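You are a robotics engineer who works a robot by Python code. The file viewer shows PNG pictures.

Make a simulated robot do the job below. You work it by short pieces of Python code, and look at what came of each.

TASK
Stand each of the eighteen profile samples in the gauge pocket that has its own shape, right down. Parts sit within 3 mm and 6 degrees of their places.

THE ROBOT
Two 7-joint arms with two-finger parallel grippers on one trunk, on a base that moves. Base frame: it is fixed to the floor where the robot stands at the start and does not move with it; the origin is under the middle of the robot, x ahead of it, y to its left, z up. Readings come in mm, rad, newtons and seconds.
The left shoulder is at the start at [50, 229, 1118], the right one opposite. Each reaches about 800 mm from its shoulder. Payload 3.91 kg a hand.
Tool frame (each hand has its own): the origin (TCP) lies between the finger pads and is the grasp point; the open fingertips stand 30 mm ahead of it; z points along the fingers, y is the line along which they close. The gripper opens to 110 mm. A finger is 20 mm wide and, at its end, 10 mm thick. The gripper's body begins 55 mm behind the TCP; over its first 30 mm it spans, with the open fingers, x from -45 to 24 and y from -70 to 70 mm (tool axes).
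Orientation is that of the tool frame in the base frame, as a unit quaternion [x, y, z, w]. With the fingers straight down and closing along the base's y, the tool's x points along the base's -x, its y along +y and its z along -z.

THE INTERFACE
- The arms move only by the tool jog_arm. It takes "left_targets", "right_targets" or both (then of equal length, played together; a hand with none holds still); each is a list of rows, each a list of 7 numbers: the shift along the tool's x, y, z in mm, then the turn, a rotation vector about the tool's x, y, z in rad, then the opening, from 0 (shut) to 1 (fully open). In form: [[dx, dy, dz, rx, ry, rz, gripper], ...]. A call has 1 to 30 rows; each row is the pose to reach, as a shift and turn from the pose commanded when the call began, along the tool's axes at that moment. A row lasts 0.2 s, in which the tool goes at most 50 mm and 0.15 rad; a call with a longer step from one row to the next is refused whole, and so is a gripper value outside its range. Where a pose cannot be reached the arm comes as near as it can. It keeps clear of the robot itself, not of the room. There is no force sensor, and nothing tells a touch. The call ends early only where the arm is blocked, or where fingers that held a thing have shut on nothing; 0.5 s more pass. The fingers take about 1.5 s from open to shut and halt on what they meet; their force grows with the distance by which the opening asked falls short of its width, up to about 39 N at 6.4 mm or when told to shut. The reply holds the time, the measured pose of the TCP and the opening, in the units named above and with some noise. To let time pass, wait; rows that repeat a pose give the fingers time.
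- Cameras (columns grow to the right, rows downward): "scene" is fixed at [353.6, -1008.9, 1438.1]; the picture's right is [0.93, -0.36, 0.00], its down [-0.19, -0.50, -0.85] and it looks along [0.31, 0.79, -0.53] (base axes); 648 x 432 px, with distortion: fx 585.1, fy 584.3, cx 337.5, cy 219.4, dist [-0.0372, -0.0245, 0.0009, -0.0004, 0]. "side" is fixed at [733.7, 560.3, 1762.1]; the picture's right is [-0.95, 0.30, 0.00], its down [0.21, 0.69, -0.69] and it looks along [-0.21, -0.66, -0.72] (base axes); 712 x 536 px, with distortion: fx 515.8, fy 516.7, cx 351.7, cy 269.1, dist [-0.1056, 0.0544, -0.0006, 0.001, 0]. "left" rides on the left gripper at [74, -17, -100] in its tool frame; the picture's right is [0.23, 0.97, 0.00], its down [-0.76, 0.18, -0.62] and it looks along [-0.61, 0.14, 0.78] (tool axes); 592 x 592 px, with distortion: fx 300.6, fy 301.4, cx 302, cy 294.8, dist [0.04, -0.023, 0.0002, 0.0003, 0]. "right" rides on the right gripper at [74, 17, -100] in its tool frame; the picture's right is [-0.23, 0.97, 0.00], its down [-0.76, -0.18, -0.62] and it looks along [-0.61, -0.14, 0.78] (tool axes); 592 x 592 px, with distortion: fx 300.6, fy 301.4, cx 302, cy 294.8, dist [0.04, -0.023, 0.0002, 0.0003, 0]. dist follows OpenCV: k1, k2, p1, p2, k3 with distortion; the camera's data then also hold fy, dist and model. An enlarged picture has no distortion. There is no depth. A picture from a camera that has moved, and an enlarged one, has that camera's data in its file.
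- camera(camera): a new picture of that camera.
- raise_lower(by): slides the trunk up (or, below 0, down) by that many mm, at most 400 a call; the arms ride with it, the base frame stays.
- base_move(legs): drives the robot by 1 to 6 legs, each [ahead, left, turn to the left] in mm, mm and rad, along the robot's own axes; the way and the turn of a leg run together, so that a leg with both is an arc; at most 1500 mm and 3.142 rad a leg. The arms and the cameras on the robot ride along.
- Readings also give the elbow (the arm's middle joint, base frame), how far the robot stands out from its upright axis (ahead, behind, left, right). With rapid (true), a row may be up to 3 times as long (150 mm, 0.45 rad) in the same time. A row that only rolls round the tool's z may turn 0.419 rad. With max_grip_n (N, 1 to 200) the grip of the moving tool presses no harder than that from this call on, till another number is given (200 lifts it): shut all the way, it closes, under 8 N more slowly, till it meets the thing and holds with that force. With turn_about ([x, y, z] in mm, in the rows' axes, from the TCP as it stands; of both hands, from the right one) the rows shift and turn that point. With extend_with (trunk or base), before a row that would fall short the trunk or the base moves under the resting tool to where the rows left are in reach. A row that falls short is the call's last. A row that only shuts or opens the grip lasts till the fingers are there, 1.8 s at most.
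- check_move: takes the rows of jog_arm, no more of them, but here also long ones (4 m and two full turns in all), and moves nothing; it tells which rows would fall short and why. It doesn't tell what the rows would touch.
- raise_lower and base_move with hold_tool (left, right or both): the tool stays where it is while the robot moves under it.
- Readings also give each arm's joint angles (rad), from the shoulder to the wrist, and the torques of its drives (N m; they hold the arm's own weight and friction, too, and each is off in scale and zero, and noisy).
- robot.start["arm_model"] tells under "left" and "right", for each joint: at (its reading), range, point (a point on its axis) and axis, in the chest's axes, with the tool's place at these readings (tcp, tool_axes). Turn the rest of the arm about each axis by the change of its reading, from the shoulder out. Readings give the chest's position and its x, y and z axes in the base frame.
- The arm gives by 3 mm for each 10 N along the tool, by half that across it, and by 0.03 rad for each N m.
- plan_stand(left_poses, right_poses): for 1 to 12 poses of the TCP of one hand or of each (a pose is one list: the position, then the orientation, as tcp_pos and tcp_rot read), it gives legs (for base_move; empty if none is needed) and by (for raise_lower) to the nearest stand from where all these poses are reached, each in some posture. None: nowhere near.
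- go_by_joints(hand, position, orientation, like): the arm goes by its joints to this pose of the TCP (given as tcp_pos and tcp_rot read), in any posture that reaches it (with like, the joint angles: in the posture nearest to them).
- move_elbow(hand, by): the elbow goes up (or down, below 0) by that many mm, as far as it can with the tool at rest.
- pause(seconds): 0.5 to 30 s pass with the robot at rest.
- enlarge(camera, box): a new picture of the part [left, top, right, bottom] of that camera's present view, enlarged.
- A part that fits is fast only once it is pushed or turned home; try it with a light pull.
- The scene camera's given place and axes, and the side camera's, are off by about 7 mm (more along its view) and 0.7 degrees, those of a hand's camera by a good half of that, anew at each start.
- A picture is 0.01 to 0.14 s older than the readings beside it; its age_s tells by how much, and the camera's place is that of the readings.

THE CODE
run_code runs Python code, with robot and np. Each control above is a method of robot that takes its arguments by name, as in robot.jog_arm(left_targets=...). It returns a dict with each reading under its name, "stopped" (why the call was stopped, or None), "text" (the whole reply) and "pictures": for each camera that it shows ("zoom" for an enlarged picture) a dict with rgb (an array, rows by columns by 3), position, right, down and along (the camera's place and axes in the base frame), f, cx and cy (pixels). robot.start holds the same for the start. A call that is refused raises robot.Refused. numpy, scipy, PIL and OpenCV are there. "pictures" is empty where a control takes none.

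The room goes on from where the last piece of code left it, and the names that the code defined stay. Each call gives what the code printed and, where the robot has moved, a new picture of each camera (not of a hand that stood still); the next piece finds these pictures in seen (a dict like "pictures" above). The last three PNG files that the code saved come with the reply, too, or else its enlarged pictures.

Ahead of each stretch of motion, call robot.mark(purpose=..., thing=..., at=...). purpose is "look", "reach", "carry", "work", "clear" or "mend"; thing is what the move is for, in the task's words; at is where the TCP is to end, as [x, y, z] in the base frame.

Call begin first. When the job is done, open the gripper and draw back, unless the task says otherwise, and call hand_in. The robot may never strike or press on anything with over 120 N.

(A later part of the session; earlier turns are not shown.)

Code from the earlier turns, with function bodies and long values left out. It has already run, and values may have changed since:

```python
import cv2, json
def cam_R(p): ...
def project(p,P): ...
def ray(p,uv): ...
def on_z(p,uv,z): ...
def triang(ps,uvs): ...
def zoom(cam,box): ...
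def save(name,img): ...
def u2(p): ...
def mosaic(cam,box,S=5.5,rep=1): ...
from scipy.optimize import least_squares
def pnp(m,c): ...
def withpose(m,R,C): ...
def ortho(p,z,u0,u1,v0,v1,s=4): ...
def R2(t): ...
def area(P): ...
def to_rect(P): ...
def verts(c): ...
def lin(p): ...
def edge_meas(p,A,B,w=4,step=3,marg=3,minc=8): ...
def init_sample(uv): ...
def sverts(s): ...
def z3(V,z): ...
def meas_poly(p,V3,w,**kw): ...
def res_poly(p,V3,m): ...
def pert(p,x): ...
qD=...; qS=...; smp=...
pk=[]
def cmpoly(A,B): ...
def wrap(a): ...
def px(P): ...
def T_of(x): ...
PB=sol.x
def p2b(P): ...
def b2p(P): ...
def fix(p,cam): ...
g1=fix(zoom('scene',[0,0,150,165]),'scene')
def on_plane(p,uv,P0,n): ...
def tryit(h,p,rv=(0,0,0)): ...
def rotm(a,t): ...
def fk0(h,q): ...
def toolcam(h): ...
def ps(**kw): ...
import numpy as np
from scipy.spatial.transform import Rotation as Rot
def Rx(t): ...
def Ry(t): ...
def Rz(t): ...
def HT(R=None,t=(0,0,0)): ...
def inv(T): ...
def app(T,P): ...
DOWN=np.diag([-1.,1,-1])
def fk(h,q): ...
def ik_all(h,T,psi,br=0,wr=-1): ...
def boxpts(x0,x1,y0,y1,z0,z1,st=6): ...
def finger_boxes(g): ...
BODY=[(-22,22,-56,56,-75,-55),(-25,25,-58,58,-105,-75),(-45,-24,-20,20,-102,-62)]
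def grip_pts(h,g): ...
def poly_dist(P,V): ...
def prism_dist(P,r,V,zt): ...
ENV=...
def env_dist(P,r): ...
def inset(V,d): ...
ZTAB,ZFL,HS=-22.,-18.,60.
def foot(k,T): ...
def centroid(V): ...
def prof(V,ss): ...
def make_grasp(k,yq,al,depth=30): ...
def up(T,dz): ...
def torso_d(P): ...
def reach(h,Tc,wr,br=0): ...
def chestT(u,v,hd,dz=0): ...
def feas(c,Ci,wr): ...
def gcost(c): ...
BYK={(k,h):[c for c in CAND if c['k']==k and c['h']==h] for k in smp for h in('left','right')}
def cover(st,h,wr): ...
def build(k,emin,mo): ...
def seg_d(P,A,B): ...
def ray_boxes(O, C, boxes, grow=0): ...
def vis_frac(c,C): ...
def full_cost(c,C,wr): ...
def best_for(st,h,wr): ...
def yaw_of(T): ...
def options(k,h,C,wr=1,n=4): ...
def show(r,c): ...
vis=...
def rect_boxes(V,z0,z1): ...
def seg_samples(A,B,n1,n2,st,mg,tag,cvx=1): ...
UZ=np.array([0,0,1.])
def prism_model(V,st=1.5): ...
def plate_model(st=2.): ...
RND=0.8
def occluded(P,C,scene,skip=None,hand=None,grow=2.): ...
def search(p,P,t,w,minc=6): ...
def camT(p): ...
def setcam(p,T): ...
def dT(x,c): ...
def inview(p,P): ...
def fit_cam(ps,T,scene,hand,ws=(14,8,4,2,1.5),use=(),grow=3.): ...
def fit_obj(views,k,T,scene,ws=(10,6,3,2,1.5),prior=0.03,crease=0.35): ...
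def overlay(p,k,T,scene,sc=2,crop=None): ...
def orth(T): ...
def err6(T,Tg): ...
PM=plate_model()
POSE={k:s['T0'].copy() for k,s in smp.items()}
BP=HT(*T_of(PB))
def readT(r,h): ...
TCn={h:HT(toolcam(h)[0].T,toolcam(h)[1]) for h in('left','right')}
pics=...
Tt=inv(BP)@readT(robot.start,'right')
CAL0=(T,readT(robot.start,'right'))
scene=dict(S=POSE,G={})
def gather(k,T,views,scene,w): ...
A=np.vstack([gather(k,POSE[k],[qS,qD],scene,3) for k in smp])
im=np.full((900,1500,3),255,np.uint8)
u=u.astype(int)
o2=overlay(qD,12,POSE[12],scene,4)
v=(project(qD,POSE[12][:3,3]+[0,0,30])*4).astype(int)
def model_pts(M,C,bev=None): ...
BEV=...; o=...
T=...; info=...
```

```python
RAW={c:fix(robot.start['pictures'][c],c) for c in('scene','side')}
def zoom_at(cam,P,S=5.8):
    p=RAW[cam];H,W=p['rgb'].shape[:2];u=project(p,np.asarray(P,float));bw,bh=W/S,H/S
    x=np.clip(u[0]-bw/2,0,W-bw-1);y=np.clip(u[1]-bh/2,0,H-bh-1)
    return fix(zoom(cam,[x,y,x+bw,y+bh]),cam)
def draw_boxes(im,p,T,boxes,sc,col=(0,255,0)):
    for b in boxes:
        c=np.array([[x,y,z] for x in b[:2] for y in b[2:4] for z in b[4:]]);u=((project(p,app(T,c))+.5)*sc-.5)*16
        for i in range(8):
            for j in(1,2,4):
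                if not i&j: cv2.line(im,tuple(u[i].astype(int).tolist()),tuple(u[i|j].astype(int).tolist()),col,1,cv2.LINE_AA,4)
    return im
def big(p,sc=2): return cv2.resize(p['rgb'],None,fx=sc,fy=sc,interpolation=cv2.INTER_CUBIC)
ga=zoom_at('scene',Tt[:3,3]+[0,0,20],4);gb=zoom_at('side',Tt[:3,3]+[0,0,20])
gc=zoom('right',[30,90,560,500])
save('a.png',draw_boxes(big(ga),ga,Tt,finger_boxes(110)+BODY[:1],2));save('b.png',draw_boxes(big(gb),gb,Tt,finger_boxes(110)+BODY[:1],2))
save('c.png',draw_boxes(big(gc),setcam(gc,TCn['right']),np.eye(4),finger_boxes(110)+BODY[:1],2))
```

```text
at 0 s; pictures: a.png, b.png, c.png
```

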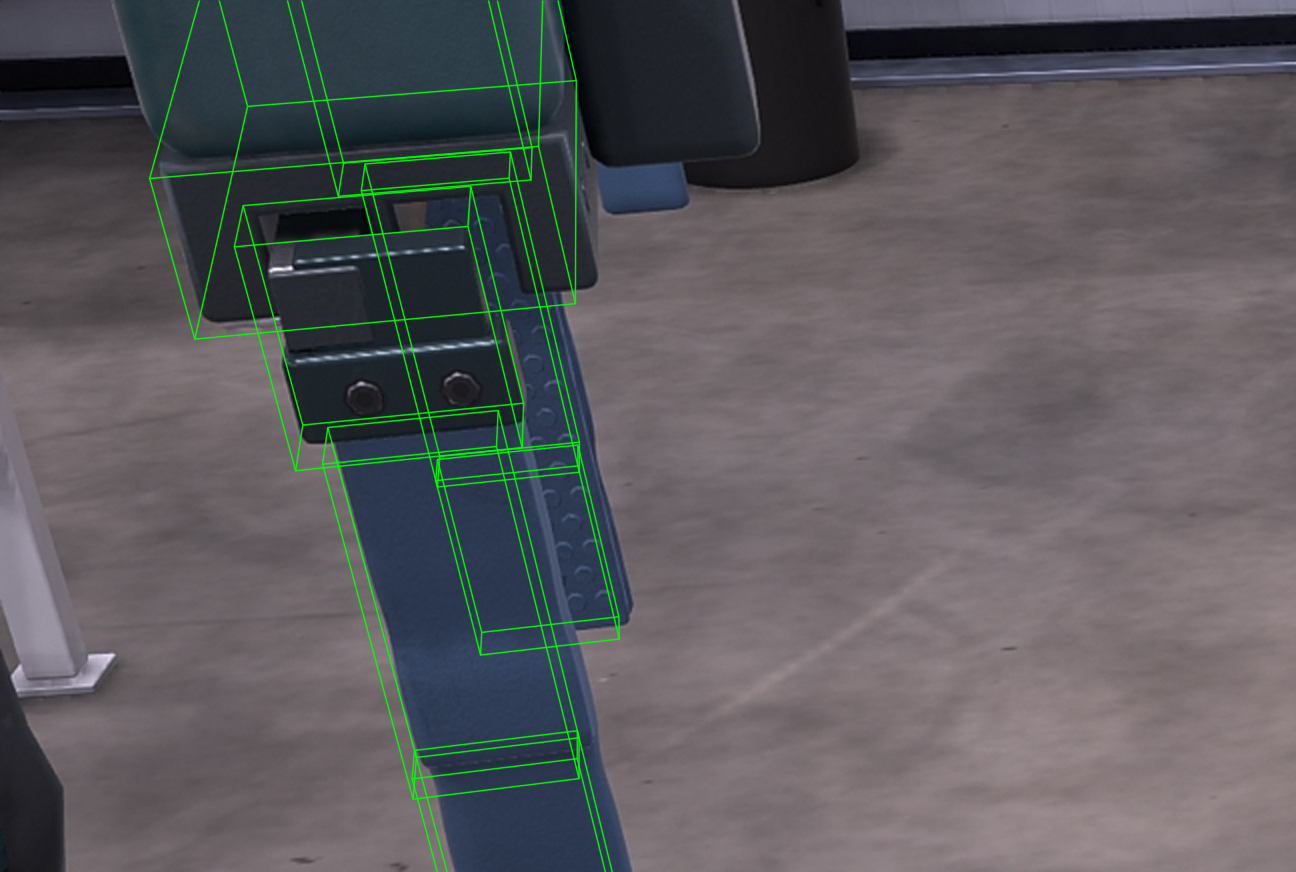

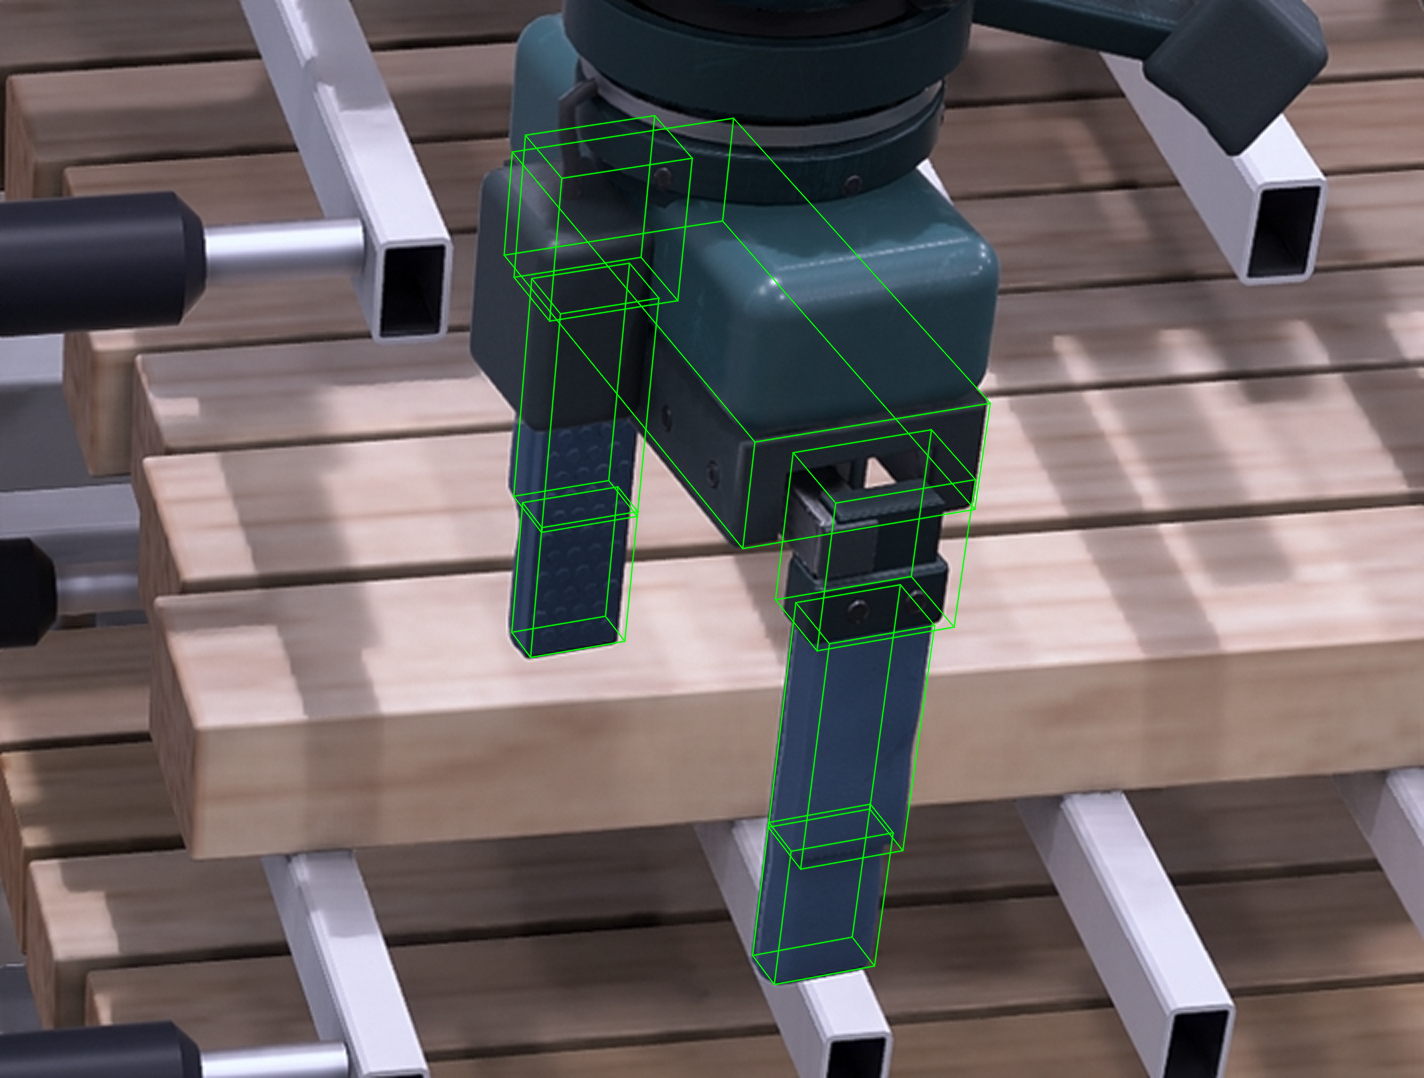

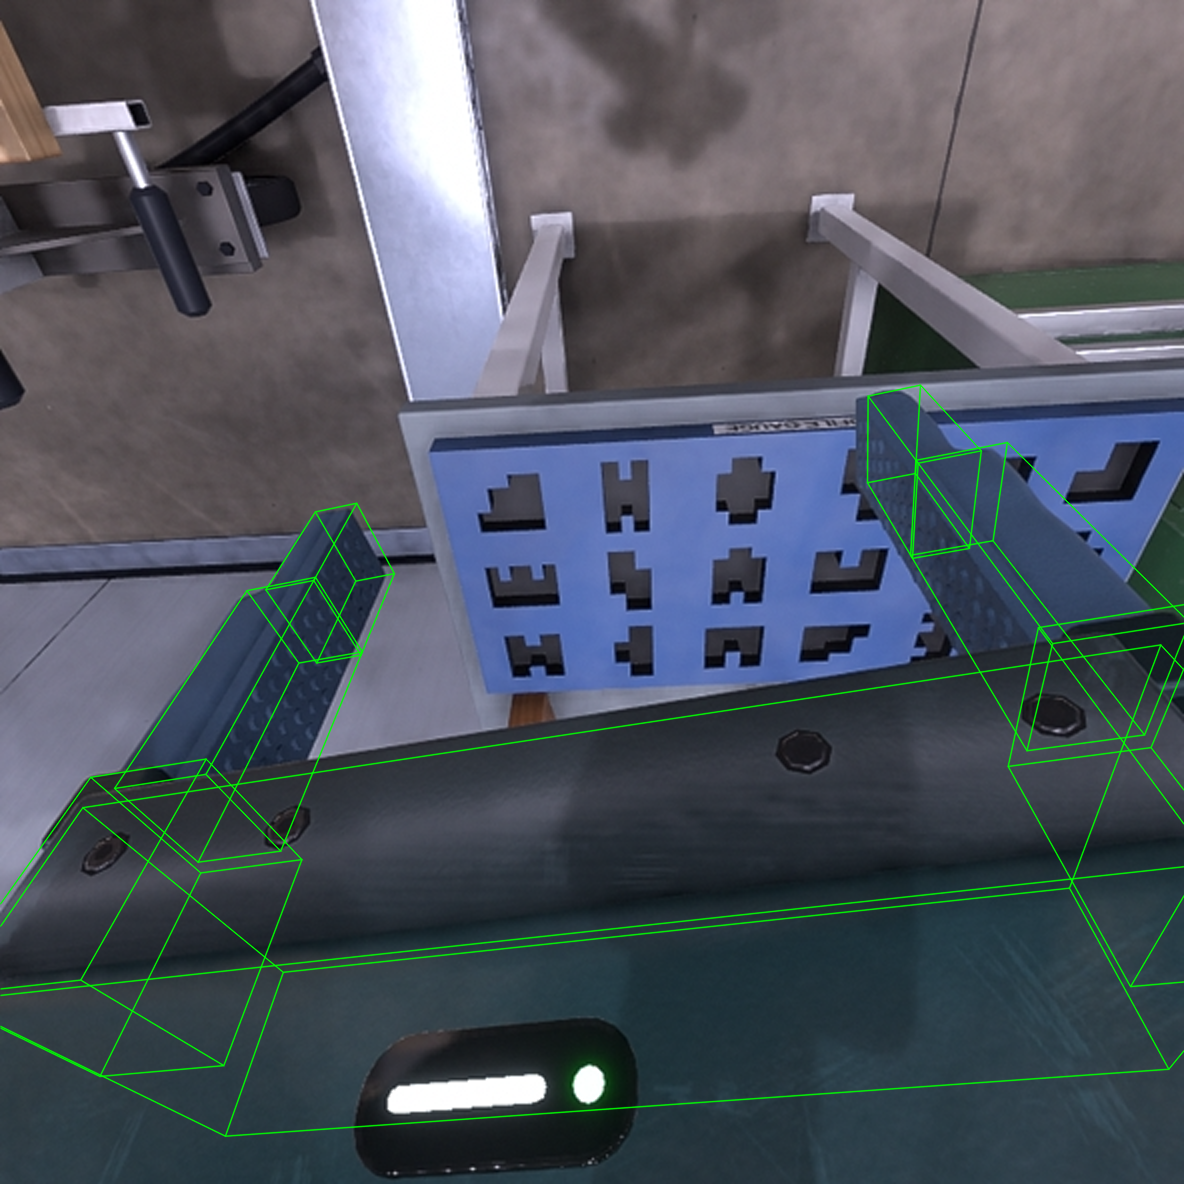

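```python
Tn=inv(BP)@HT(DOWN@Rx(0.0015),[293.8,-333.4,1196.5])
def f(x):
    T=Tn.copy();T[:3,3]+=x[:3];a,b,c=x[3:]
    ob=[(ga,(a,-b,c),(364,398)),(ga,(-a,-b,c),(460,388)),(gb,(-a,b,c),(857,610)),(gb,(a,b,c),(917,600)),(ga,(-10,55,30),(631,623)),(g1,(0,-62,30),(388,806)),(gb,(-10,-55,30),(527,660)),(gb,(10,-55,30),(624,643)),(gb,(0,62,30),(824,975))]
    return np.concatenate([project(p,app(T,P))-u2(u) for p,P,u in ob])
s=least_squares(f,[0,0,0,5.5,70,-47]);print(s.x.round(2),s.fun.round(1))
Tm=Tn.copy();Tm[:3,3]+=s.x[:3]
TC={h:TCn[h].copy() for h in TCn};TC['right']=inv(Tm)@CAL0[0];print(err6(TC['right'],TCn['right']).round(2))
BP=BP@HT(None,-s.x[:3]);print(BP[:3,3])
BODY[0]=(-21.5,21.5,-55,55,-75,-55)
save('c.png',draw_boxes(big(gc),setcam(gc,TC['right']),np.eye(4),finger_boxes(110)+BODY[:1],2))
ks=np.array(list(smp));setR=[12,10,1,17,4,3,13,8,6];mR=np.isin(ks,setR)
rr=[];ll=[]
for hd in(20,25,30,35):
    for v in(230,260,290,320,350):
        a=best_for((-275,v,hd),'right',1);rr.append(((a[mR]**1.5).sum(),v,hd,a))
        a=best_for((-275,v,-hd),'left',1);ll.append(((a[~mR]**1.5).sum(),v,-hd,a))
for L in(rr,ll):
    for x in sorted(L,key=lambda x:x[0])[:6]: print(round(x[0],1),x[1:3],x[3].round(1))
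```

```text
[  0.53   3.69   0.14   5.55  69.91 -48.39] [-1.  -0.4 -0.7 -0.2 -0.3  0.7 -0.9  0.7 -1.2  0.8 -1.2 -2.4  0.7  1.4 -0.6  1.8 -3.8 -1.7]
[-0.1   1.88 -2.87 -0.14  0.39  0.32]
[ 399.87140177 -484.84655096  871.78280522]
31.2 (320, 20) [ 1.4  3.7  2.1  2.5 10.   2.6  2.8  1.2  4.6  4.4  1.2  1.2  3.1 10.   3.2  1.5  0.9 10. ]
32.1 (350, 20) [ 1.6  4.6  2.4  2.5 10.   3.1  3.6  1.5  4.4  4.3  1.2  0.9  3.  10.   3.6  1.3  0.6 10. ]
33.0 (350, 25) [ 1.6  5.9  3.2  2.6 10.   3.3 10.   1.6  4.8  4.1  1.7  0.6  2.4 10.  10.   2.3  0.5 10. ]
33.3 (320, 25) [ 1.6  5.8  3.1  2.6 10.   3.1  4.7  1.5  5.3  4.1  1.5  0.8  2.7 10.   3.6  1.7  0.6 10. ]
34.3 (290, 25) [ 1.6  5.4  3.   2.6 10.   2.9  3.7  1.2 10.   4.3  1.6  1.4  2.9 10.   3.1  1.5  1.1 10. ]
35.7 (260, 25) [ 1.7  4.3  2.6  2.6  4.3  2.6  3.2  1.2 10.   4.4  1.4  1.6  3.5 10.   3.2  1.5  1.4 10. ]
20.4 (290, -30) [10.   1.9  2.5 10.   2.   1.2  2.1  1.4  1.6  6.3  1.5 10.   2.4  1.9  1.2  1.5 10.   1.6]
20.7 (230, -25) [10.   1.9  2.1 10.   1.7  1.4  2.   1.9  1.7  6.   1.7  5.3  2.7  1.9  1.5  1.5 10.   1.7]
21.3 (260, -30) [10.   1.9  3.5 10.   1.7  1.5  1.8  2.1  1.4  6.1  1.8 10.   2.9  1.8  1.6  2.  10.   1.9]
21.3 (320, -35) [10.   1.9  2.9 10.   2.   1.2  2.   1.5  1.4  6.8  1.5 10.   2.7  2.   1.5  2.  10.   1.5]
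22.0 (260, -25) [10.   1.9  2.2 10.   2.1  1.2  2.1  1.1  2.7  6.   1.2 10.   2.4  1.9  1.2  1.3  5.1  1.6]
22.1 (350, -35) [10.   2.   3.2 10.   2.3  1.2  2.5  1.1  2.   7.8  1.2 10.   2.4  1.9  1.4  1.5  4.8  1.3]
at 0 s; pictures: c.png
```

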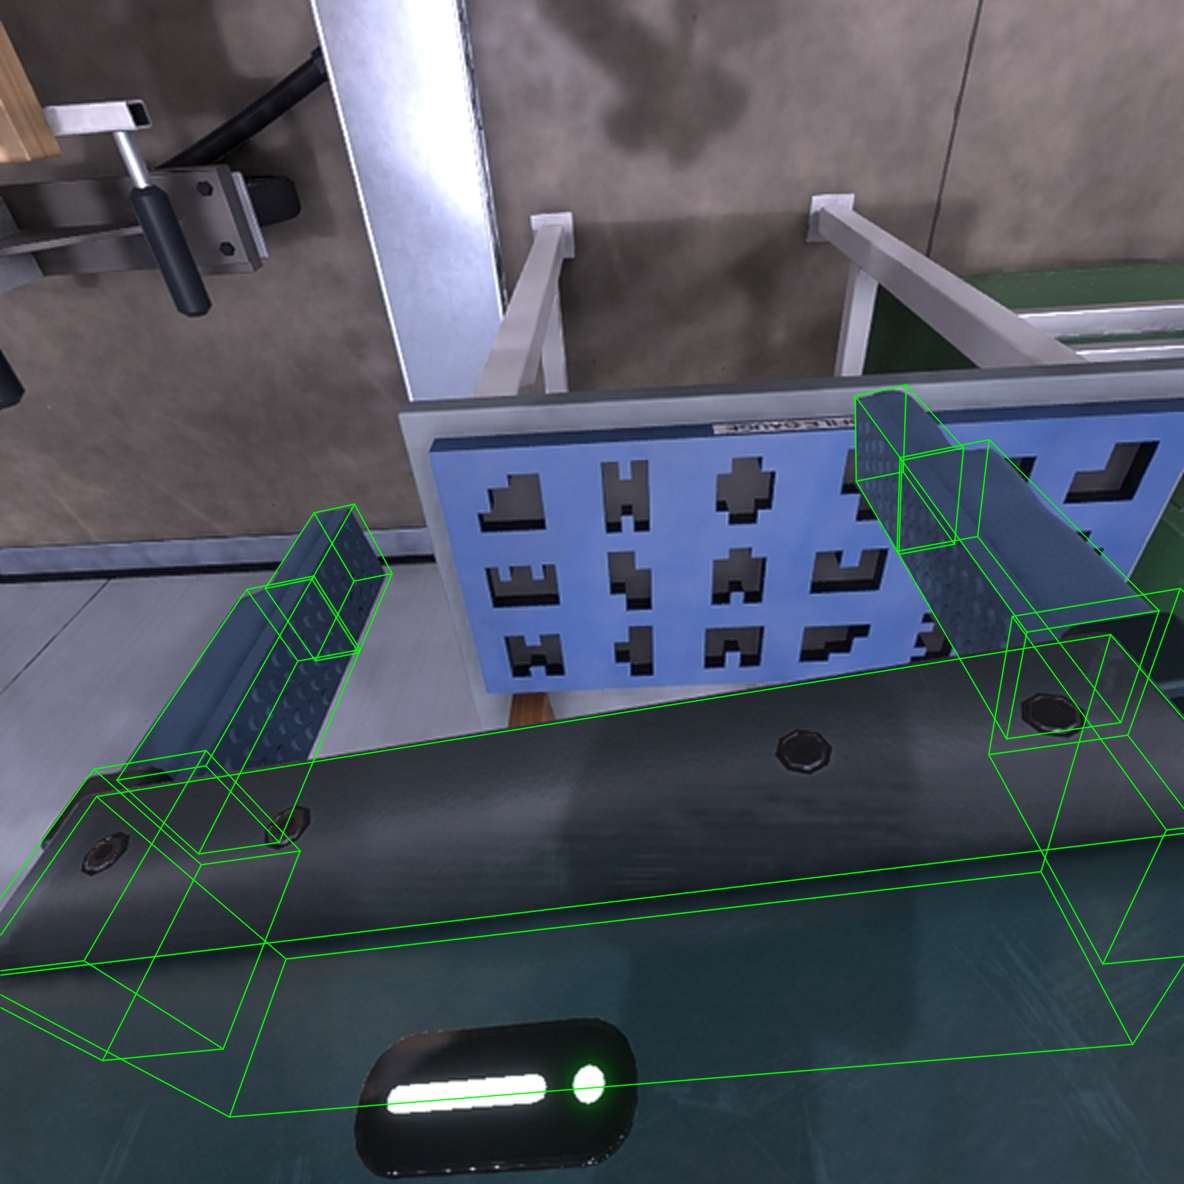

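```python
def leg_to(cur,st):
    Tb=inv(HT(Rz(cur[2]),[cur[0],cur[1],0]))@BP@chestT(*st);th=np.arctan2(Tb[1,0],Tb[0,0])
    V=np.array([[np.sin(th),-(1-np.cos(th))],[1-np.cos(th),np.sin(th)]])/th
    return [*map(float,np.linalg.solve(V,Tb[:2,3])),float(th)],BP@chestT(*st)
stR=(-275,320,22)
leg,Cb=leg_to([0,0,0],stR);print(leg,Cb[:2,3])
robot.mark(purpose='reach',thing='profile samples',at=app(Cb,[293.8,-333.4,78.6]).round().tolist())
R_=robot.base_move(legs=[leg]);print(R_['text'])
```

```text
[170.24495478329902, -141.3836764606567, 0.2114885485839305] [ 183.87355987 -122.3966478 ]
t: 2.2
left_tcp_pos: [400.2, 261.1, 1109.2]
left_tcp_rot: [-0.107, 0.994, 0.0, 0.0]
left_finger_gap: 109.8
left_joint angles: [0.096, 2.016, 0.363, 2.169, -0.944, 1.667, -2.449]
left_joint torques: [4.41, 10.01, 2.82, -2.81, 0.09, -0.13, -0.07]
left_elbow: [128.0, 383.8, 1259.9]
right_tcp_pos: [542.0, -387.0, 1196.3]
right_tcp_rot: [-0.108, 0.994, -0.001, 0.0]
right_finger_gap: 110.0
right_joint angles: [0.026, 2.087, 0.613, 1.943, -0.822, 1.885, -2.487]
right_joint torques: [3.49, 6.7, 4.37, -4.19, 0.02, 0.0, 0.03]
right_elbow: [349.2, -589.0, 1282.7]
trunk travel left (down, up): [-338.0, 165.0]
robot x, y, heading: [183.7, -122.9, 0.218]
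stands out: [343.0, 295.0, 579.0, 567.0]
chest position: [184.2, -123.7, 1117.8]
chest axes: [[0.9769, 0.2136, -0.0003], [-0.2136, 0.9769, 0.0002], [0.0003, -0.0002, 1.0]]
at 2 s; pictures: scene, right, left, side
```

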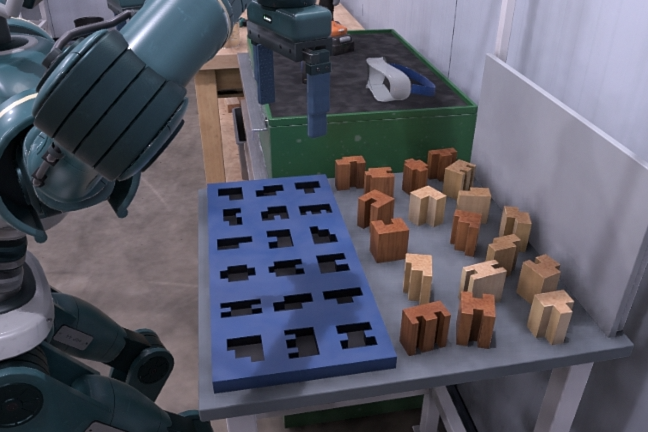

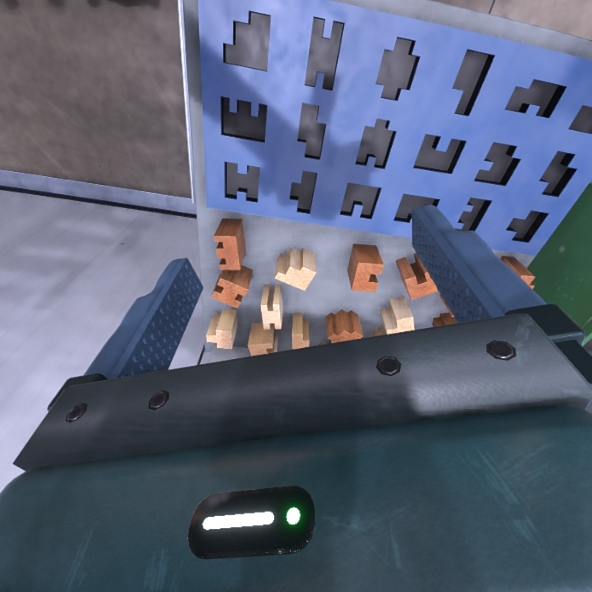

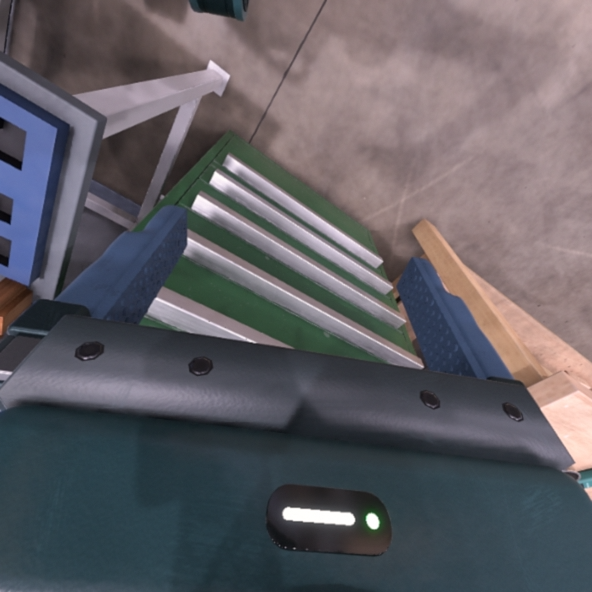

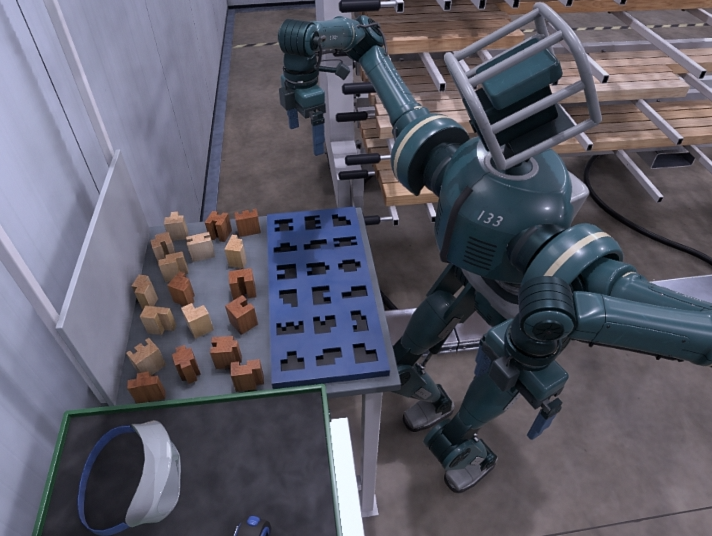

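```python
def readC(r): return orth(HT(np.array(r['chest axes']).T,r['chest position']))
def mk_scene(r,Tt=None,h=None):
    C=inv(BP)@readC(r);sc=dict(S=dict(POSE),G={},A=[])
    for hh in('left','right'):
        sc['G'][hh]=(Tt if hh==h else inv(BP)@readT(r,hh),r[hh+'_finger_gap'])
        _,S,E,W=fk(hh,r[hh+'_joint angles']);S,E,W=app(C,[S,E,W]);sc['A']+=[(S,E,60),(E,W,60),(S,S+[0,0,1],115)]
    return sc
def hand_pics(h,mode='wide'):
    B={'wide':[[0,0,330,330],[262,0,592,330]],'part':[[0,0,320,320],[272,0,592,320],[165,130,435,400]]}[mode]
    return [dict(zoom(h,b),hand=h) for b in B]
def locate(h,r,pics,T0=None,ws=(12,6,3,1.5),use=()):
    Tt=inv(BP)@readT(r,h) if T0 is None else T0
    T,info=fit_cam(pics,Tt@TC[h],mk_scene(r,Tt,h),h,ws=ws,use=use)
    return T,T@inv(TC[h]),info
pics=hand_pics('right');Tc,Tv,info=locate('right',R_,pics)
print(info,err6(Tv,inv(BP)@readT(R_,'right')).round(2))
print(err6(readC(R_)@fk('right',R_['right_joint angles'])[0],readT(R_,'right')).round(2))
CAL={'right':[CAL0,(Tc,readT(R_,'right'))],'left':[]}
CA=inv(BP)@readC(R_);print(CA[:3,3],yaw_of(CA))
for k in setR+[11,16]:
    for r,c in options(k,'right',CA,1,4): show(r,c)
```

```text
{'n': 1948, 'med': np.float64(0.09052314097300751), 'inl': np.float64(0.9994866529774127), 'sd': array([0.23090745, 0.10865902, 0.07329102, 0.02380978, 0.05207187, 0.00881527])} [-1.1   1.07  0.36  0.02  0.03 -0.08]
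[ 0.41  0.32 -0.39 -0.07  0.06 -0.01]
[-274.45470954  318.77201449  246.01719478] 22.21626501857088
   12 r (3, 0, 0) cost 1.2 w 46 sc 543 e 71 cam 115>90 q7 -1.2 0.5 q2 0.4 0.2 D 582 402 vis [0.7 0.2] {} {10: 7}
   12 r (2, -10, 0) cost 1.3 w 48 sc 491 e 66 cam 25>-0 q7 0.5 2.1 q2 0.5 0.2 D 556 384 vis [0.8 0.6] {} {}
   12 r (2, 0, 0) cost 1.4 w 48 sc 522 e 44 cam 25>-0 q7 0.3 2.0 q2 0.3 0.2 D 592 400 vis [0.7 0.5] {} {}
   12 r (2, -20, 0) cost 1.5 w 48 sc 499 e 87 cam 25>-0 q7 0.6 2.3 q2 0.6 0.1 D 524 372 vis [0.8 0.8] {} {}
   10 r (3, -40, 0) cost 4.3 w 54 sc 252 e 3 cam -17>90 q7 1.3 0.3 q2 0.5 0.7 D 570 344 vis [0. 1.] {} {1: 7, 12: 7}
   10 r (3, -35, 0) cost 4.4 w 54 sc 250 e 4 cam -17>90 q7 1.1 0.3 q2 0.5 0.6 D 581 352 vis [0. 1.] {} {1: 7, 12: 7}
   10 r (3, -30, 0) cost 4.5 w 54 sc 257 e 4 cam -17>90 q7 1.0 0.3 q2 0.4 0.6 D 593 361 vis [0. 1.] {} {1: 7, 12: 7}
   1 r (2, -20, 0) cost 1.5 w 46 sc 482 e 21 cam 2>-0 q7 0.3 1.8 q2 1.0 0.3 D 560 440 vis [0.9 0.7] {} {}
   1 r (2, -30, 0) cost 2.0 w 46 sc 456 e 47 cam 2>-0 q7 0.4 1.9 q2 1.2 0.3 D 530 423 vis [0.9 0.9] {} {}
   1 r (0, 30, 0) cost 2.5 w 46 sc 458 e 64 cam -178>180 q7 -2.7 -1.2 q2 1.2 0.3 D 530 423 vis [0.9 0.9] {} {}
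   1 r (2, -40, 0) cost 2.9 w 46 sc 436 e 63 cam 2>-0 q7 0.6 2.0 q2 1.3 0.2 D 504 410 vis [0.8 1. ] {} {}
   17 r (0, 0, 0) cost 0.7 w 58 sc 507 e 27 cam 91>180 q7 -0.4 -1.1 q2 0.1 0.5 D 569 326 vis [0.9 0.6] {} {}
   17 r (0, -10, 0) cost 1.2 w 58 sc 489 e 50 cam 91>180 q7 -0.4 -1.3 q2 0.2 0.5 D 547 347 vis [0.8 0.6] {} {}
   17 r (0, -20, 0) cost 1.3 w 58 sc 501 e 70 cam 91>180 q7 -0.4 -1.4 q2 0.3 0.5 D 528 371 vis [0.7 0.8] {} {}
   17 r (2, 0, 0) cost 1.4 w 58 sc 507 e 54 cam -89>-0 q7 2.7 2.0 q2 0.1 0.5 D 569 326 vis [0.9 0.6] {} {}
   4 r (0, -40, 0) cost 2.5 w 46 sc 480 e 29 cam 17>180 q7 0.3 -1.9 q2 1.1 0.5 D 525 477 vis [0.4 1. ] {1: 10} {}
   4 r (0, -30, 0) cost 2.6 w 46 sc 432 e 18 cam 17>180 q7 0.2 -1.8 q2 1.0 0.5 D 550 450 vis [0.5 0.9] {} {}
   3 r (2, 10, 0) cost 2.5 w 32 sc 442 e 138 cam 8>-0 q7 0.4 1.4 q2 1.3 0.5 D 475 458 vis [0.9 0.8] {} {}
   3 r (2, 20, 0) cost 2.9 w 32 sc 451 e 121 cam 8>-0 q7 0.4 1.3 q2 1.2 0.5 D 508 486 vis [0.8 0.8] {} {}
   3 r (0, -10, 0) cost 3.2 w 32 sc 438 e 152 cam -172>180 q7 -2.7 -1.7 q2 1.3 0.5 D 475 458 vis [0.9 0.8] {} {}
   3 r (3, 10, 0) cost 3.3 w 58 sc 543 e 86 cam 98>90 q7 -0.9 -0.0 q2 1.3 0.4 D 430 452 vis [1. 0.] {2: 0} {4: 4}
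   13 r (2, 35, 0) cost 3.1 w 32 sc 548 e 39 cam 165>-0 q7 -1.9 1.5 q2 0.3 0.8 D 579 346 vis [0.4 0.7] {} {}
   13 r (2, 30, 0) cost 3.1 w 32 sc 552 e 41 cam 165>-0 q7 -2.0 1.6 q2 0.3 0.8 D 589 333 vis [0.5 0.7] {} {}
   8 r (0, 0, 0) cost 1.2 w 54 sc 563 e 197 cam 94>180 q7 -0.6 -1.4 q2 0.9 0.8 D 460 319 vis [0.7 0.8] {} {}
   8 r (0, -10, 0) cost 1.4 w 54 sc 543 e 195 cam 94>180 q7 -0.6 -1.6 q2 1.0 0.8 D 454 348 vis [0.7 0.9] {} {}
   8 r (2, 10, 0) cost 1.4 w 54 sc 543 e 195 cam -86>-0 q7 2.5 1.6 q2 1.0 0.8 D 454 348 vis [0.7 0.9] {} {}
   8 r (2, 0, 0) cost 1.5 w 54 sc 563 e 197 cam -86>-0 q7 2.6 1.7 q2 0.9 0.8 D 460 319 vis [0.7 0.8] {} {}
   6 r (2, 0, 0) cost 3.1 w 54 sc 328 e 172 cam 162>-0 q7 -2.0 1.5 q2 1.1 0.8 D 467 371 vis [0.5 0.9] {} {}
   6 r (2, -10, 0) cost 3.1 w 54 sc 316 e 139 cam 162>-0 q7 -2.2 1.7 q2 1.0 0.8 D 500 341 vis [0.5 0.9] {} {}
   6 r (2, -20, 0) cost 3.4 w 54 sc 320 e 105 cam 162>-0 q7 -2.3 1.8 q2 1.0 0.8 D 534 312 vis [0.4 0.9] {} {}
   6 r (2, 10, 0) cost 3.5 w 54 sc 326 e 198 cam 162>-0 q7 -1.9 1.4 q2 1.1 0.8 D 435 402 vis [0.5 0.8] {} {}
   11 r (0, 0, 0) cost 1.4 w 48 sc 564 e 153 cam 34>180 q7 0.6 -1.8 q2 0.6 1.1 D 496 349 vis [0.7 0.8] {} {}
   11 r (0, -10, 0) cost 1.8 w 48 sc 541 e 173 cam 34>180 q7 0.7 -1.9 q2 0.7 1.1 D 460 384 vis [0.6 0.8] {} {}
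   11 r (0, -20, 0) cost 1.9 w 48 sc 579 e 194 cam 34>180 q7 0.8 -2.0 q2 0.8 1.0 D 426 418 vis [0.5 0.9] {} {}
   11 r (0, 10, 0) cost 1.9 w 48 sc 543 e 136 cam 34>180 q7 0.5 -1.7 q2 0.5 1.1 D 531 315 vis [0.8 0.9] {} {}
   16 r (0, 0, 0) cost 1.4 w 40 sc 564 e 98 cam 177>180 q7 -2.1 -1.6 q2 0.2 1.1 D 570 279 vis [0.1 0.9] {17: 10} {}
   16 r (2, 0, 0) cost 1.4 w 40 sc 564 e 98 cam -3>-0 q7 1.1 1.5 q2 0.2 1.1 D 570 279 vis [0.1 0.9] {17: 10} {}
   16 r (3, 0, 0) cost 2.7 w 54 sc 376 e 65 cam 87>90 q7 -0.5 -0.0 q2 0.2 1.1 D 569 278 vis [0.1 0.8] {} {11: 7, 15: 3}
   16 r (3, -10, 0) cost 3.6 w 54 sc 333 e 92 cam 87>90 q7 -0.5 -0.1 q2 0.4 1.3 D 548 268 vis [0. 1.] {} {11: 7, 15: 3}
at 2 s; pictures: 098_zoom.png, 099_zoom.png
```

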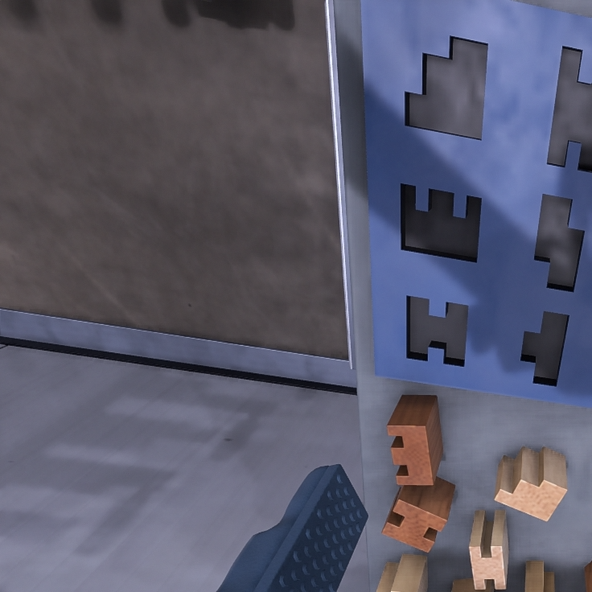

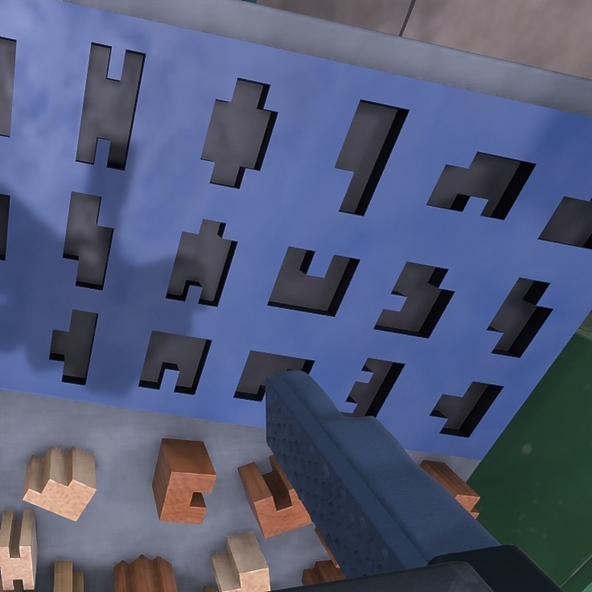

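```python
def refit_BP(last=12):
    global BP
    hs=[h for h in CAL if CAL[h]]
    def f(x):
        B=BP@HT(Rz(x[3]*0.002),x[:3]);r=[]
        for i,h in enumerate(hs):
            X=dT(x[4+6*i:10+6*i],np.zeros(3))@TC[h]
            for Tc,Tr in CAL[h][-last:]:
                e=err6(Tc@inv(X),inv(B)@Tr);r+=list(e/[.5,.5,.5,.15,.15,.15])
            r+=list(err6(X@inv(TC0[h]),np.eye(4))/[.3,.3,.3,.2,.2,.2])
        return np.array(r)
    s=least_squares(f,np.zeros(4+6*len(hs)),loss='soft_l1',f_scale=2);x=s.x
    BP=BP@HT(Rz(x[3]*0.002),x[:3])
    for i,h in enumerate(hs): TC[h]=dT(x[4+6*i:10+6*i],np.zeros(3))@TC[h]
    return np.sqrt(np.mean(s.fun**2))
TC0={h:TC[h].copy() for h in TC}
print(refit_BP(),BP[:3,3],yaw_of(BP))
def cand(k,h,yq,al,gi=0):
    c=dict([c for c in BYK[k,h] if(c['yq'],c['al'],c['gi'])==(yq,al,gi)][0]);c['Tp']=POSE[k]@c['G'];return c
c=cand(17,'right',0,0)
CA=inv(BP)@readC(R_)
Tpre=up(c['Tp'],90);Q=ik_all('right',inv(CA)@Tpre,np.radians([90,100]),0,1)[0];print(Q)
q0=np.array(R_['right_joint angles'])
for t in np.linspace(0,1,11):
    T,S,E,W=fk('right',q0+(Q[0]-q0)*t);T=CA@T;gp=grip_pts('right',110);P=app(T,gp[:,:3])
    print(T[:3,3].round(),T[:3,2].round(2),app(CA,E).round(),round(env_dist(P,gp[:,3])),P[:,2].min().round())
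```

```text
0.6994429420920386 [ 399.6171573  -485.05361798  871.25345994] -10.103352383285326
[[ 1.68593486  0.08837788 -1.53052241  0.83996197 -1.5190423   1.68471185 -0.44463787]
 [ 1.75609048  0.08538786 -1.69654537  0.83996197 -1.36085576  1.6131085  -0.45408755]]
[123. 122. 325.] [-0. -0. -1.] [ -30. -114.  410.] 394 294.0
[162.  77. 308.] [-0.01  0.23 -0.97] [ -32. -145.  352.] 346 264.0
[199.  50. 270.] [-0.04  0.42 -0.91] [ -20. -157.  290.] 305 216.0
[235.  53. 219.] [-0.09  0.56 -0.82] [   4. -148.  234.] 262 164.0
[268.  89. 168.] [-0.17  0.64 -0.75] [  39. -121.  188.] 210 119.0
[292. 153. 127.] [-0.26  0.66 -0.7 ] [ 78. -76. 160.] 157 90.0
[304. 234. 100.] [-0.35  0.61 -0.71] [116. -20. 153.] 127 69.0
[303. 318.  89.] [-0.4   0.5  -0.76] [147.  45. 165.] 118 46.0
[295. 393.  89.] [-0.37  0.35 -0.86] [164. 111. 194.] 132 41.0
[287. 454. 100.] [-0.24  0.17 -0.95] [164. 177. 236.] 119 56.0
[286. 500. 128.] [-0. -0. -1.] [146. 236. 283.] 78 98.0
at 2 s; pictures: none, as the robot has not moved
```

```python
def go_joints(h,T,psi=95,wr=1):
    global R_
    C=inv(BP)@readC(R_);Q=ik_all(h,inv(C)@T,np.radians([psi]),0,wr)[0][0];Tb=BP@T
    R_=robot.go_by_joints(hand=h,position=Tb[:3,3].tolist(),orientation=Rot.from_matrix(Tb[:3,:3]).as_quat().tolist(),like=Q.tolist());CMD[h]=Tb
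    return Q
CMD={}
def mark(p,k,T): robot.mark(purpose=p,thing=k,at=(BP@T)[:3,3].round(1).tolist())
NAME={1:'T',2:'H',3:'long E',4:'notched L',5:'long H',6:'stepped',7:'long Z',8:'wide U',9:'square stepped',10:'Z',11:'square U',12:'L',13:'long L',14:'E',15:'cross',16:'tongue-and-groove',17:'long notched L',18:'long T'}
nm=lambda k:NAME[k]+' profile sample'
mark('reach',nm(17),c['Tp'])
Q=go_joints('right',up(c['Tp'],125));print(Q,R_['text'])
print(err6(readT(R_,'right'),CMD['right']).round(2))
```

```text
[ 1.77561307  0.06577234 -1.59446831  0.78706878 -1.41847072  1.70748682 -0.472171  ] t: 6.8
left_tcp_pos: [400.2, 261.2, 1109.3]
left_tcp_rot: [-0.107, 0.994, 0.0, 0.0]
left_finger_gap: 109.8
left_joint angles: [0.096, 2.018, 0.363, 2.169, -0.944, 1.667, -2.45]
left_joint torques: [4.65, 9.72, 2.78, -2.75, 0.06, -0.16, -0.06]
left_elbow: [128.0, 383.8, 1259.9]
right_tcp_pos: [770.2, -43.6, 1034.5]
right_tcp_rot: [0.761, 0.649, -0.001, -0.002]
right_finger_gap: 110.0
right_joint angles: [1.77, 0.059, -1.58, 0.764, -1.431, 1.717, -0.482]
right_joint torques: [13.22, 1.35, 4.18, -0.98, -0.05, 0.02, 0.06]
right_elbow: [577.9, -268.9, 1180.0]
trunk travel left (down, up): [-338.0, 165.0]
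robot x, y, heading: [184.0, -123.1, 0.218]
stands out: [660.0, 295.0, 580.0, 295.0]
chest position: [184.3, -123.7, 1117.4]
chest axes: [[0.9769, 0.2138, 0.0], [-0.2138, 0.9769, -0.0002], [-0.0001, 0.0002, 1.0]]
[ 0.94 -0.31  0.25  0.1   0.24 -0.26]
at 7 s; pictures: scene, right, side
```

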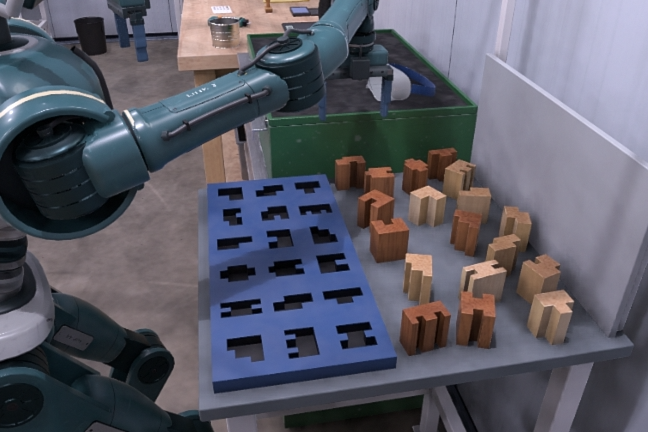

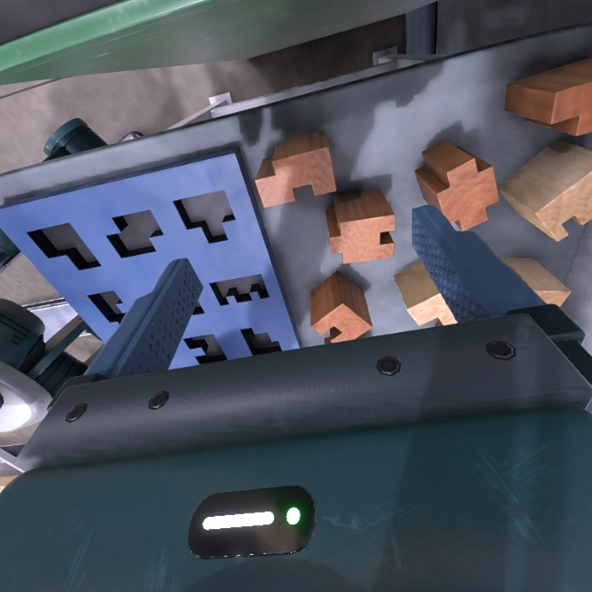

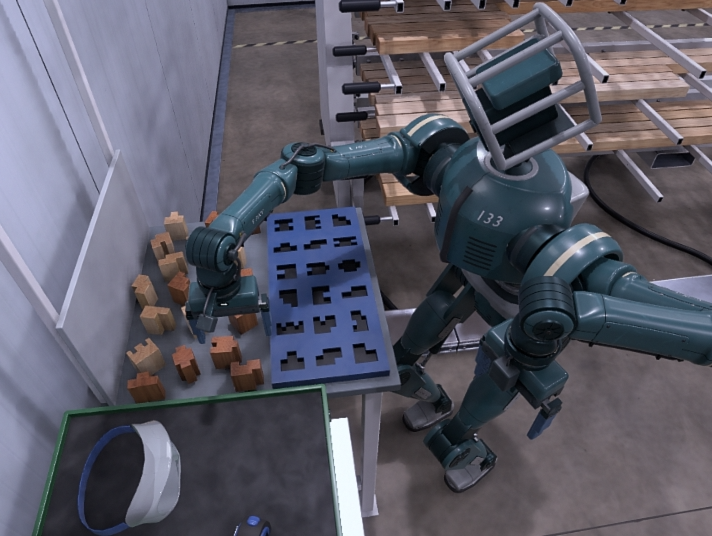

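```python
mot=r'''
def arc(Ta,Tb,l1,l2,a,n=40,long=False):
    A=Ta[:3,3]+[0,0,l1];B=Tb[:3,3]+[0,0,l2];top=max(A[2],B[2])+a
    ya,yb=[np.arctan2(T[1,1],T[0,1]) for T in(Ta,Tb)];dy=wrap(yb-ya)
    if long: dy-=2*np.pi*np.sign(dy)
    rv=Rot.from_matrix((Rz(dy)@Ta[:3,:3]).T@Tb[:3,:3]).as_rotvec()
    P=[up(Ta,d) for d in np.linspace(0,l1,5)[:-1]]
    for t in np.linspace(0,1,n):
        hh=3*t*t-2*t**3;p=A+(B-A)*hh;p[2]=(1-t)**3*A[2]+3*t*(1-t)*top+t**3*B[2]
        P.append(HT(Rz(dy*hh)@Ta[:3,:3]@Rot.from_rotvec(rv*hh).as_matrix(),p))
    return P+[up(Tb,d) for d in np.linspace(l2,0,5)[1:]]
def held_pts(k):
    V=smp[k]['B'];P=np.vstack([np.linspace(a,b,max(2,int(np.linalg.norm(b-a)/8)+1))[:-1] for a,b in zip(V,np.roll(V,-1,0))])
    return np.vstack([z3(P,0),z3(V,HS)])
def clearance(h,path,g,held=None,skip=()):
    gp=grip_pts(h,g)
    if held: k,G=held;P=app(inv(G),held_pts(k));gp=np.vstack([gp,np.c_[P,np.zeros(len(P))]]);skip=tuple(skip)+(k,)
    ob=[(foot(j,T),T[2,3]+HS) for j,T in POSE.items() if j not in skip];out=[]
    for T in path:
        P=app(T,gp[:,:3]);r=gp[:,3];d=env_dist(P,r);m=P[:,2]-r<72;P,r=P[m],r[m]
        if m.any():
            d=min([d]+[prism_dist(P,r,V,z) for V,z in ob])
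            d=min(d,(np.hypot(np.maximum(P[:,0]-240,0),np.maximum(P[:,2],0))-r).min())
        out.append(d)
    return np.array(out)
def plan_arc(h,Ta,Tb,g,held=None,long=False,need=12,g2=None):
    l1,l2,a=(30,20,35) if held else(30,30,30)
    for _ in range(14):
        P=arc(Ta,Tb,l1,l2,a,long=long);d=clearance(h,P[4:-4],g,held)
        if g2: d=np.r_[d[:20],clearance(h,P[24:-4],g2,held)]
        e=clearance(h,[P[4],P[-5]],g,held,skip=list(smp)) if not g2 else np.r_[clearance(h,[P[4]],g,None,list(smp)),clearance(h,[P[-5]],g2,None,list(smp))]
        nd=np.r_[np.full(20,min(need,e[0]-1)),np.full(20,min(need,e[1]-1))];bad=d<nd
        if not bad.any(): return P,(l1,l2,round(d.min(),1))
        if bad[:20].any(): l1+=6
        if bad[20:].any(): l2+=6
    raise RuntimeError('no clear arc %s'%d.round())
def lerpT(A,B,t): return HT(A[:3,:3]@Rot.from_rotvec(Rot.from_matrix(A[:3,:3].T@B[:3,:3]).as_rotvec()*t).as_matrix(),A[:3,3]*(1-t)+B[:3,3]*t)
def timed(path,v0=0.3,v1=0.1,acc=0.3,nmax=30):
    P=[path[0]]
    for A,B in zip(path,path[1:]): P+=[lerpT(A,B,t) for t in(.25,.5,.75,1)]
    ds=np.array([max(np.linalg.norm(B[:3,3]-A[:3,3])/48,Rot.from_matrix(A[:3,:3].T@B[:3,:3]).magnitude()/0.146,1e-6) for A,B in zip(P,P[1:])])
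    s=np.r_[0,np.cumsum(ds)];m=(s[1:]+s[:-1])/2
    v=np.minimum(1,np.minimum(np.sqrt(v0**2+2*acc*m),np.sqrt(v1**2+2*acc*0.75*(s[-1]-m))));t=np.r_[0,np.cumsum(ds/v)];n=int(np.ceil(t[-1]))
    out=[]
    for x in np.interp(np.arange(1,n+1)*t[-1]/n,t,np.arange(len(P))):
        i=min(int(x),len(P)-2);out.append(lerpT(P[i],P[i+1],x-i))
    return out
def rows_of(h,Ts,gs):
    Ci=inv(CMD[h]);gs=np.broadcast_to(gs,len(Ts));R=[]
    for T,g in zip(Ts,gs):
        D=Ci@BP@T;R.append([*map(float,D[:3,3]),*map(float,Rot.from_matrix(D[:3,:3]).as_rotvec()),float(np.clip(g/110,0,1))])
    return R
def check(h,Ts,g=60):
    if len(Ts)>30: Ts=[Ts[int(round(i))] for i in np.linspace(0,len(Ts)-1,30)]
    return robot.check_move(**{h+'_targets':rows_of(h,Ts,g)})['text']
def cmdT(h): return inv(BP)@CMD[h]
def jog(h,Ts,gs,**kw):
    global R_
    gs=np.broadcast_to(gs,len(Ts))
    for i in range(0,len(Ts),30):
        R_=robot.jog_arm(**{h+'_targets':rows_of(h,Ts[i:i+30],gs[i:i+30])},**kw);CMD[h]=orth(BP@Ts[i:i+30][-1]);GAP[h]=float(gs[i:i+30][-1])
        e=err6(inv(BP)@readT(R_,h),cmdT(h));LOG.append((h,cmdT(h),{a:b for a,b in R_.items() if a!='pictures'}))
        if R_['stopped'] or np.linalg.norm(e[:3])>6 or np.linalg.norm(e[3:])>2.5: print(R_['text']);raise RuntimeError('stopped %s %s'%(R_['stopped'],e))
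    return e
def swivel(h,r):
    s=1 if h=='left' else -1;_,S,E,W=fk(h,r[h+'_joint angles']);n=(W-S)/np.linalg.norm(W-S);dn=np.array([0,0,-1.]);dn-=n*(dn@n);dn/=np.linalg.norm(dn)
    return np.degrees(np.arctan2((E-S)@(s*np.cross(n,dn)),(E-S)@dn))
def status(h): print('t',R_['t'],'err',err6(inv(BP)@readT(R_,h),cmdT(h)).round(2),'gap',R_[h+'_finger_gap'],'q',R_[h+'_joint angles'],'psi %.0f'%swivel(h,R_),'chest z',R_['chest position'][2])
'''
open('mot.py','w').write(mot);exec(mot);LOG=[];GAP={'left':110.,'right':110.}
h='right'
pics=hand_pics(h);Tc,Tv,info=locate(h,R_,pics,use=[17,16,15,11,14,18])
print(info,err6(Tv,inv(BP)@readT(R_,h)).round(2),err6(Tv,cmdT(h)).round(2))
CAL[h].append((Tc,readT(R_,h)));print(refit_BP(),BP[:3,3],yaw_of(BP))
P1=timed([cmdT(h),up(c['Tp'],50),c['Tp']]);P2,inf=plan_arc(h,c['Tp'],up(c['Tq'],18+4),c['w'],(17,c['G']));P2=timed(P2)
print(inf,len(P1),len(P2));print(check(h,P1+P2+[c['Tq']]))
```

```text
{'n': 1026, 'med': np.float64(0.10853433352071332), 'inl': np.float64(0.9317738791423001), 'sd': array([0.07381534, 0.1365777 , 0.08421534, 0.05480856, 0.02218467, 0.01079176])} [ 2.48 -1.04 -0.13 -0.05  0.01  0.04] [ 3.46 -1.18  0.12  0.    0.26 -0.22]
0.7632679654849481 [ 399.53226701 -484.89832174  871.29726161] -9.899039223932288
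(30, 20, np.float64(18.9)) 5 15
every row is in reach
at 7 s; pictures: scene, side, 102_zoom.png, 103_zoom.png
```

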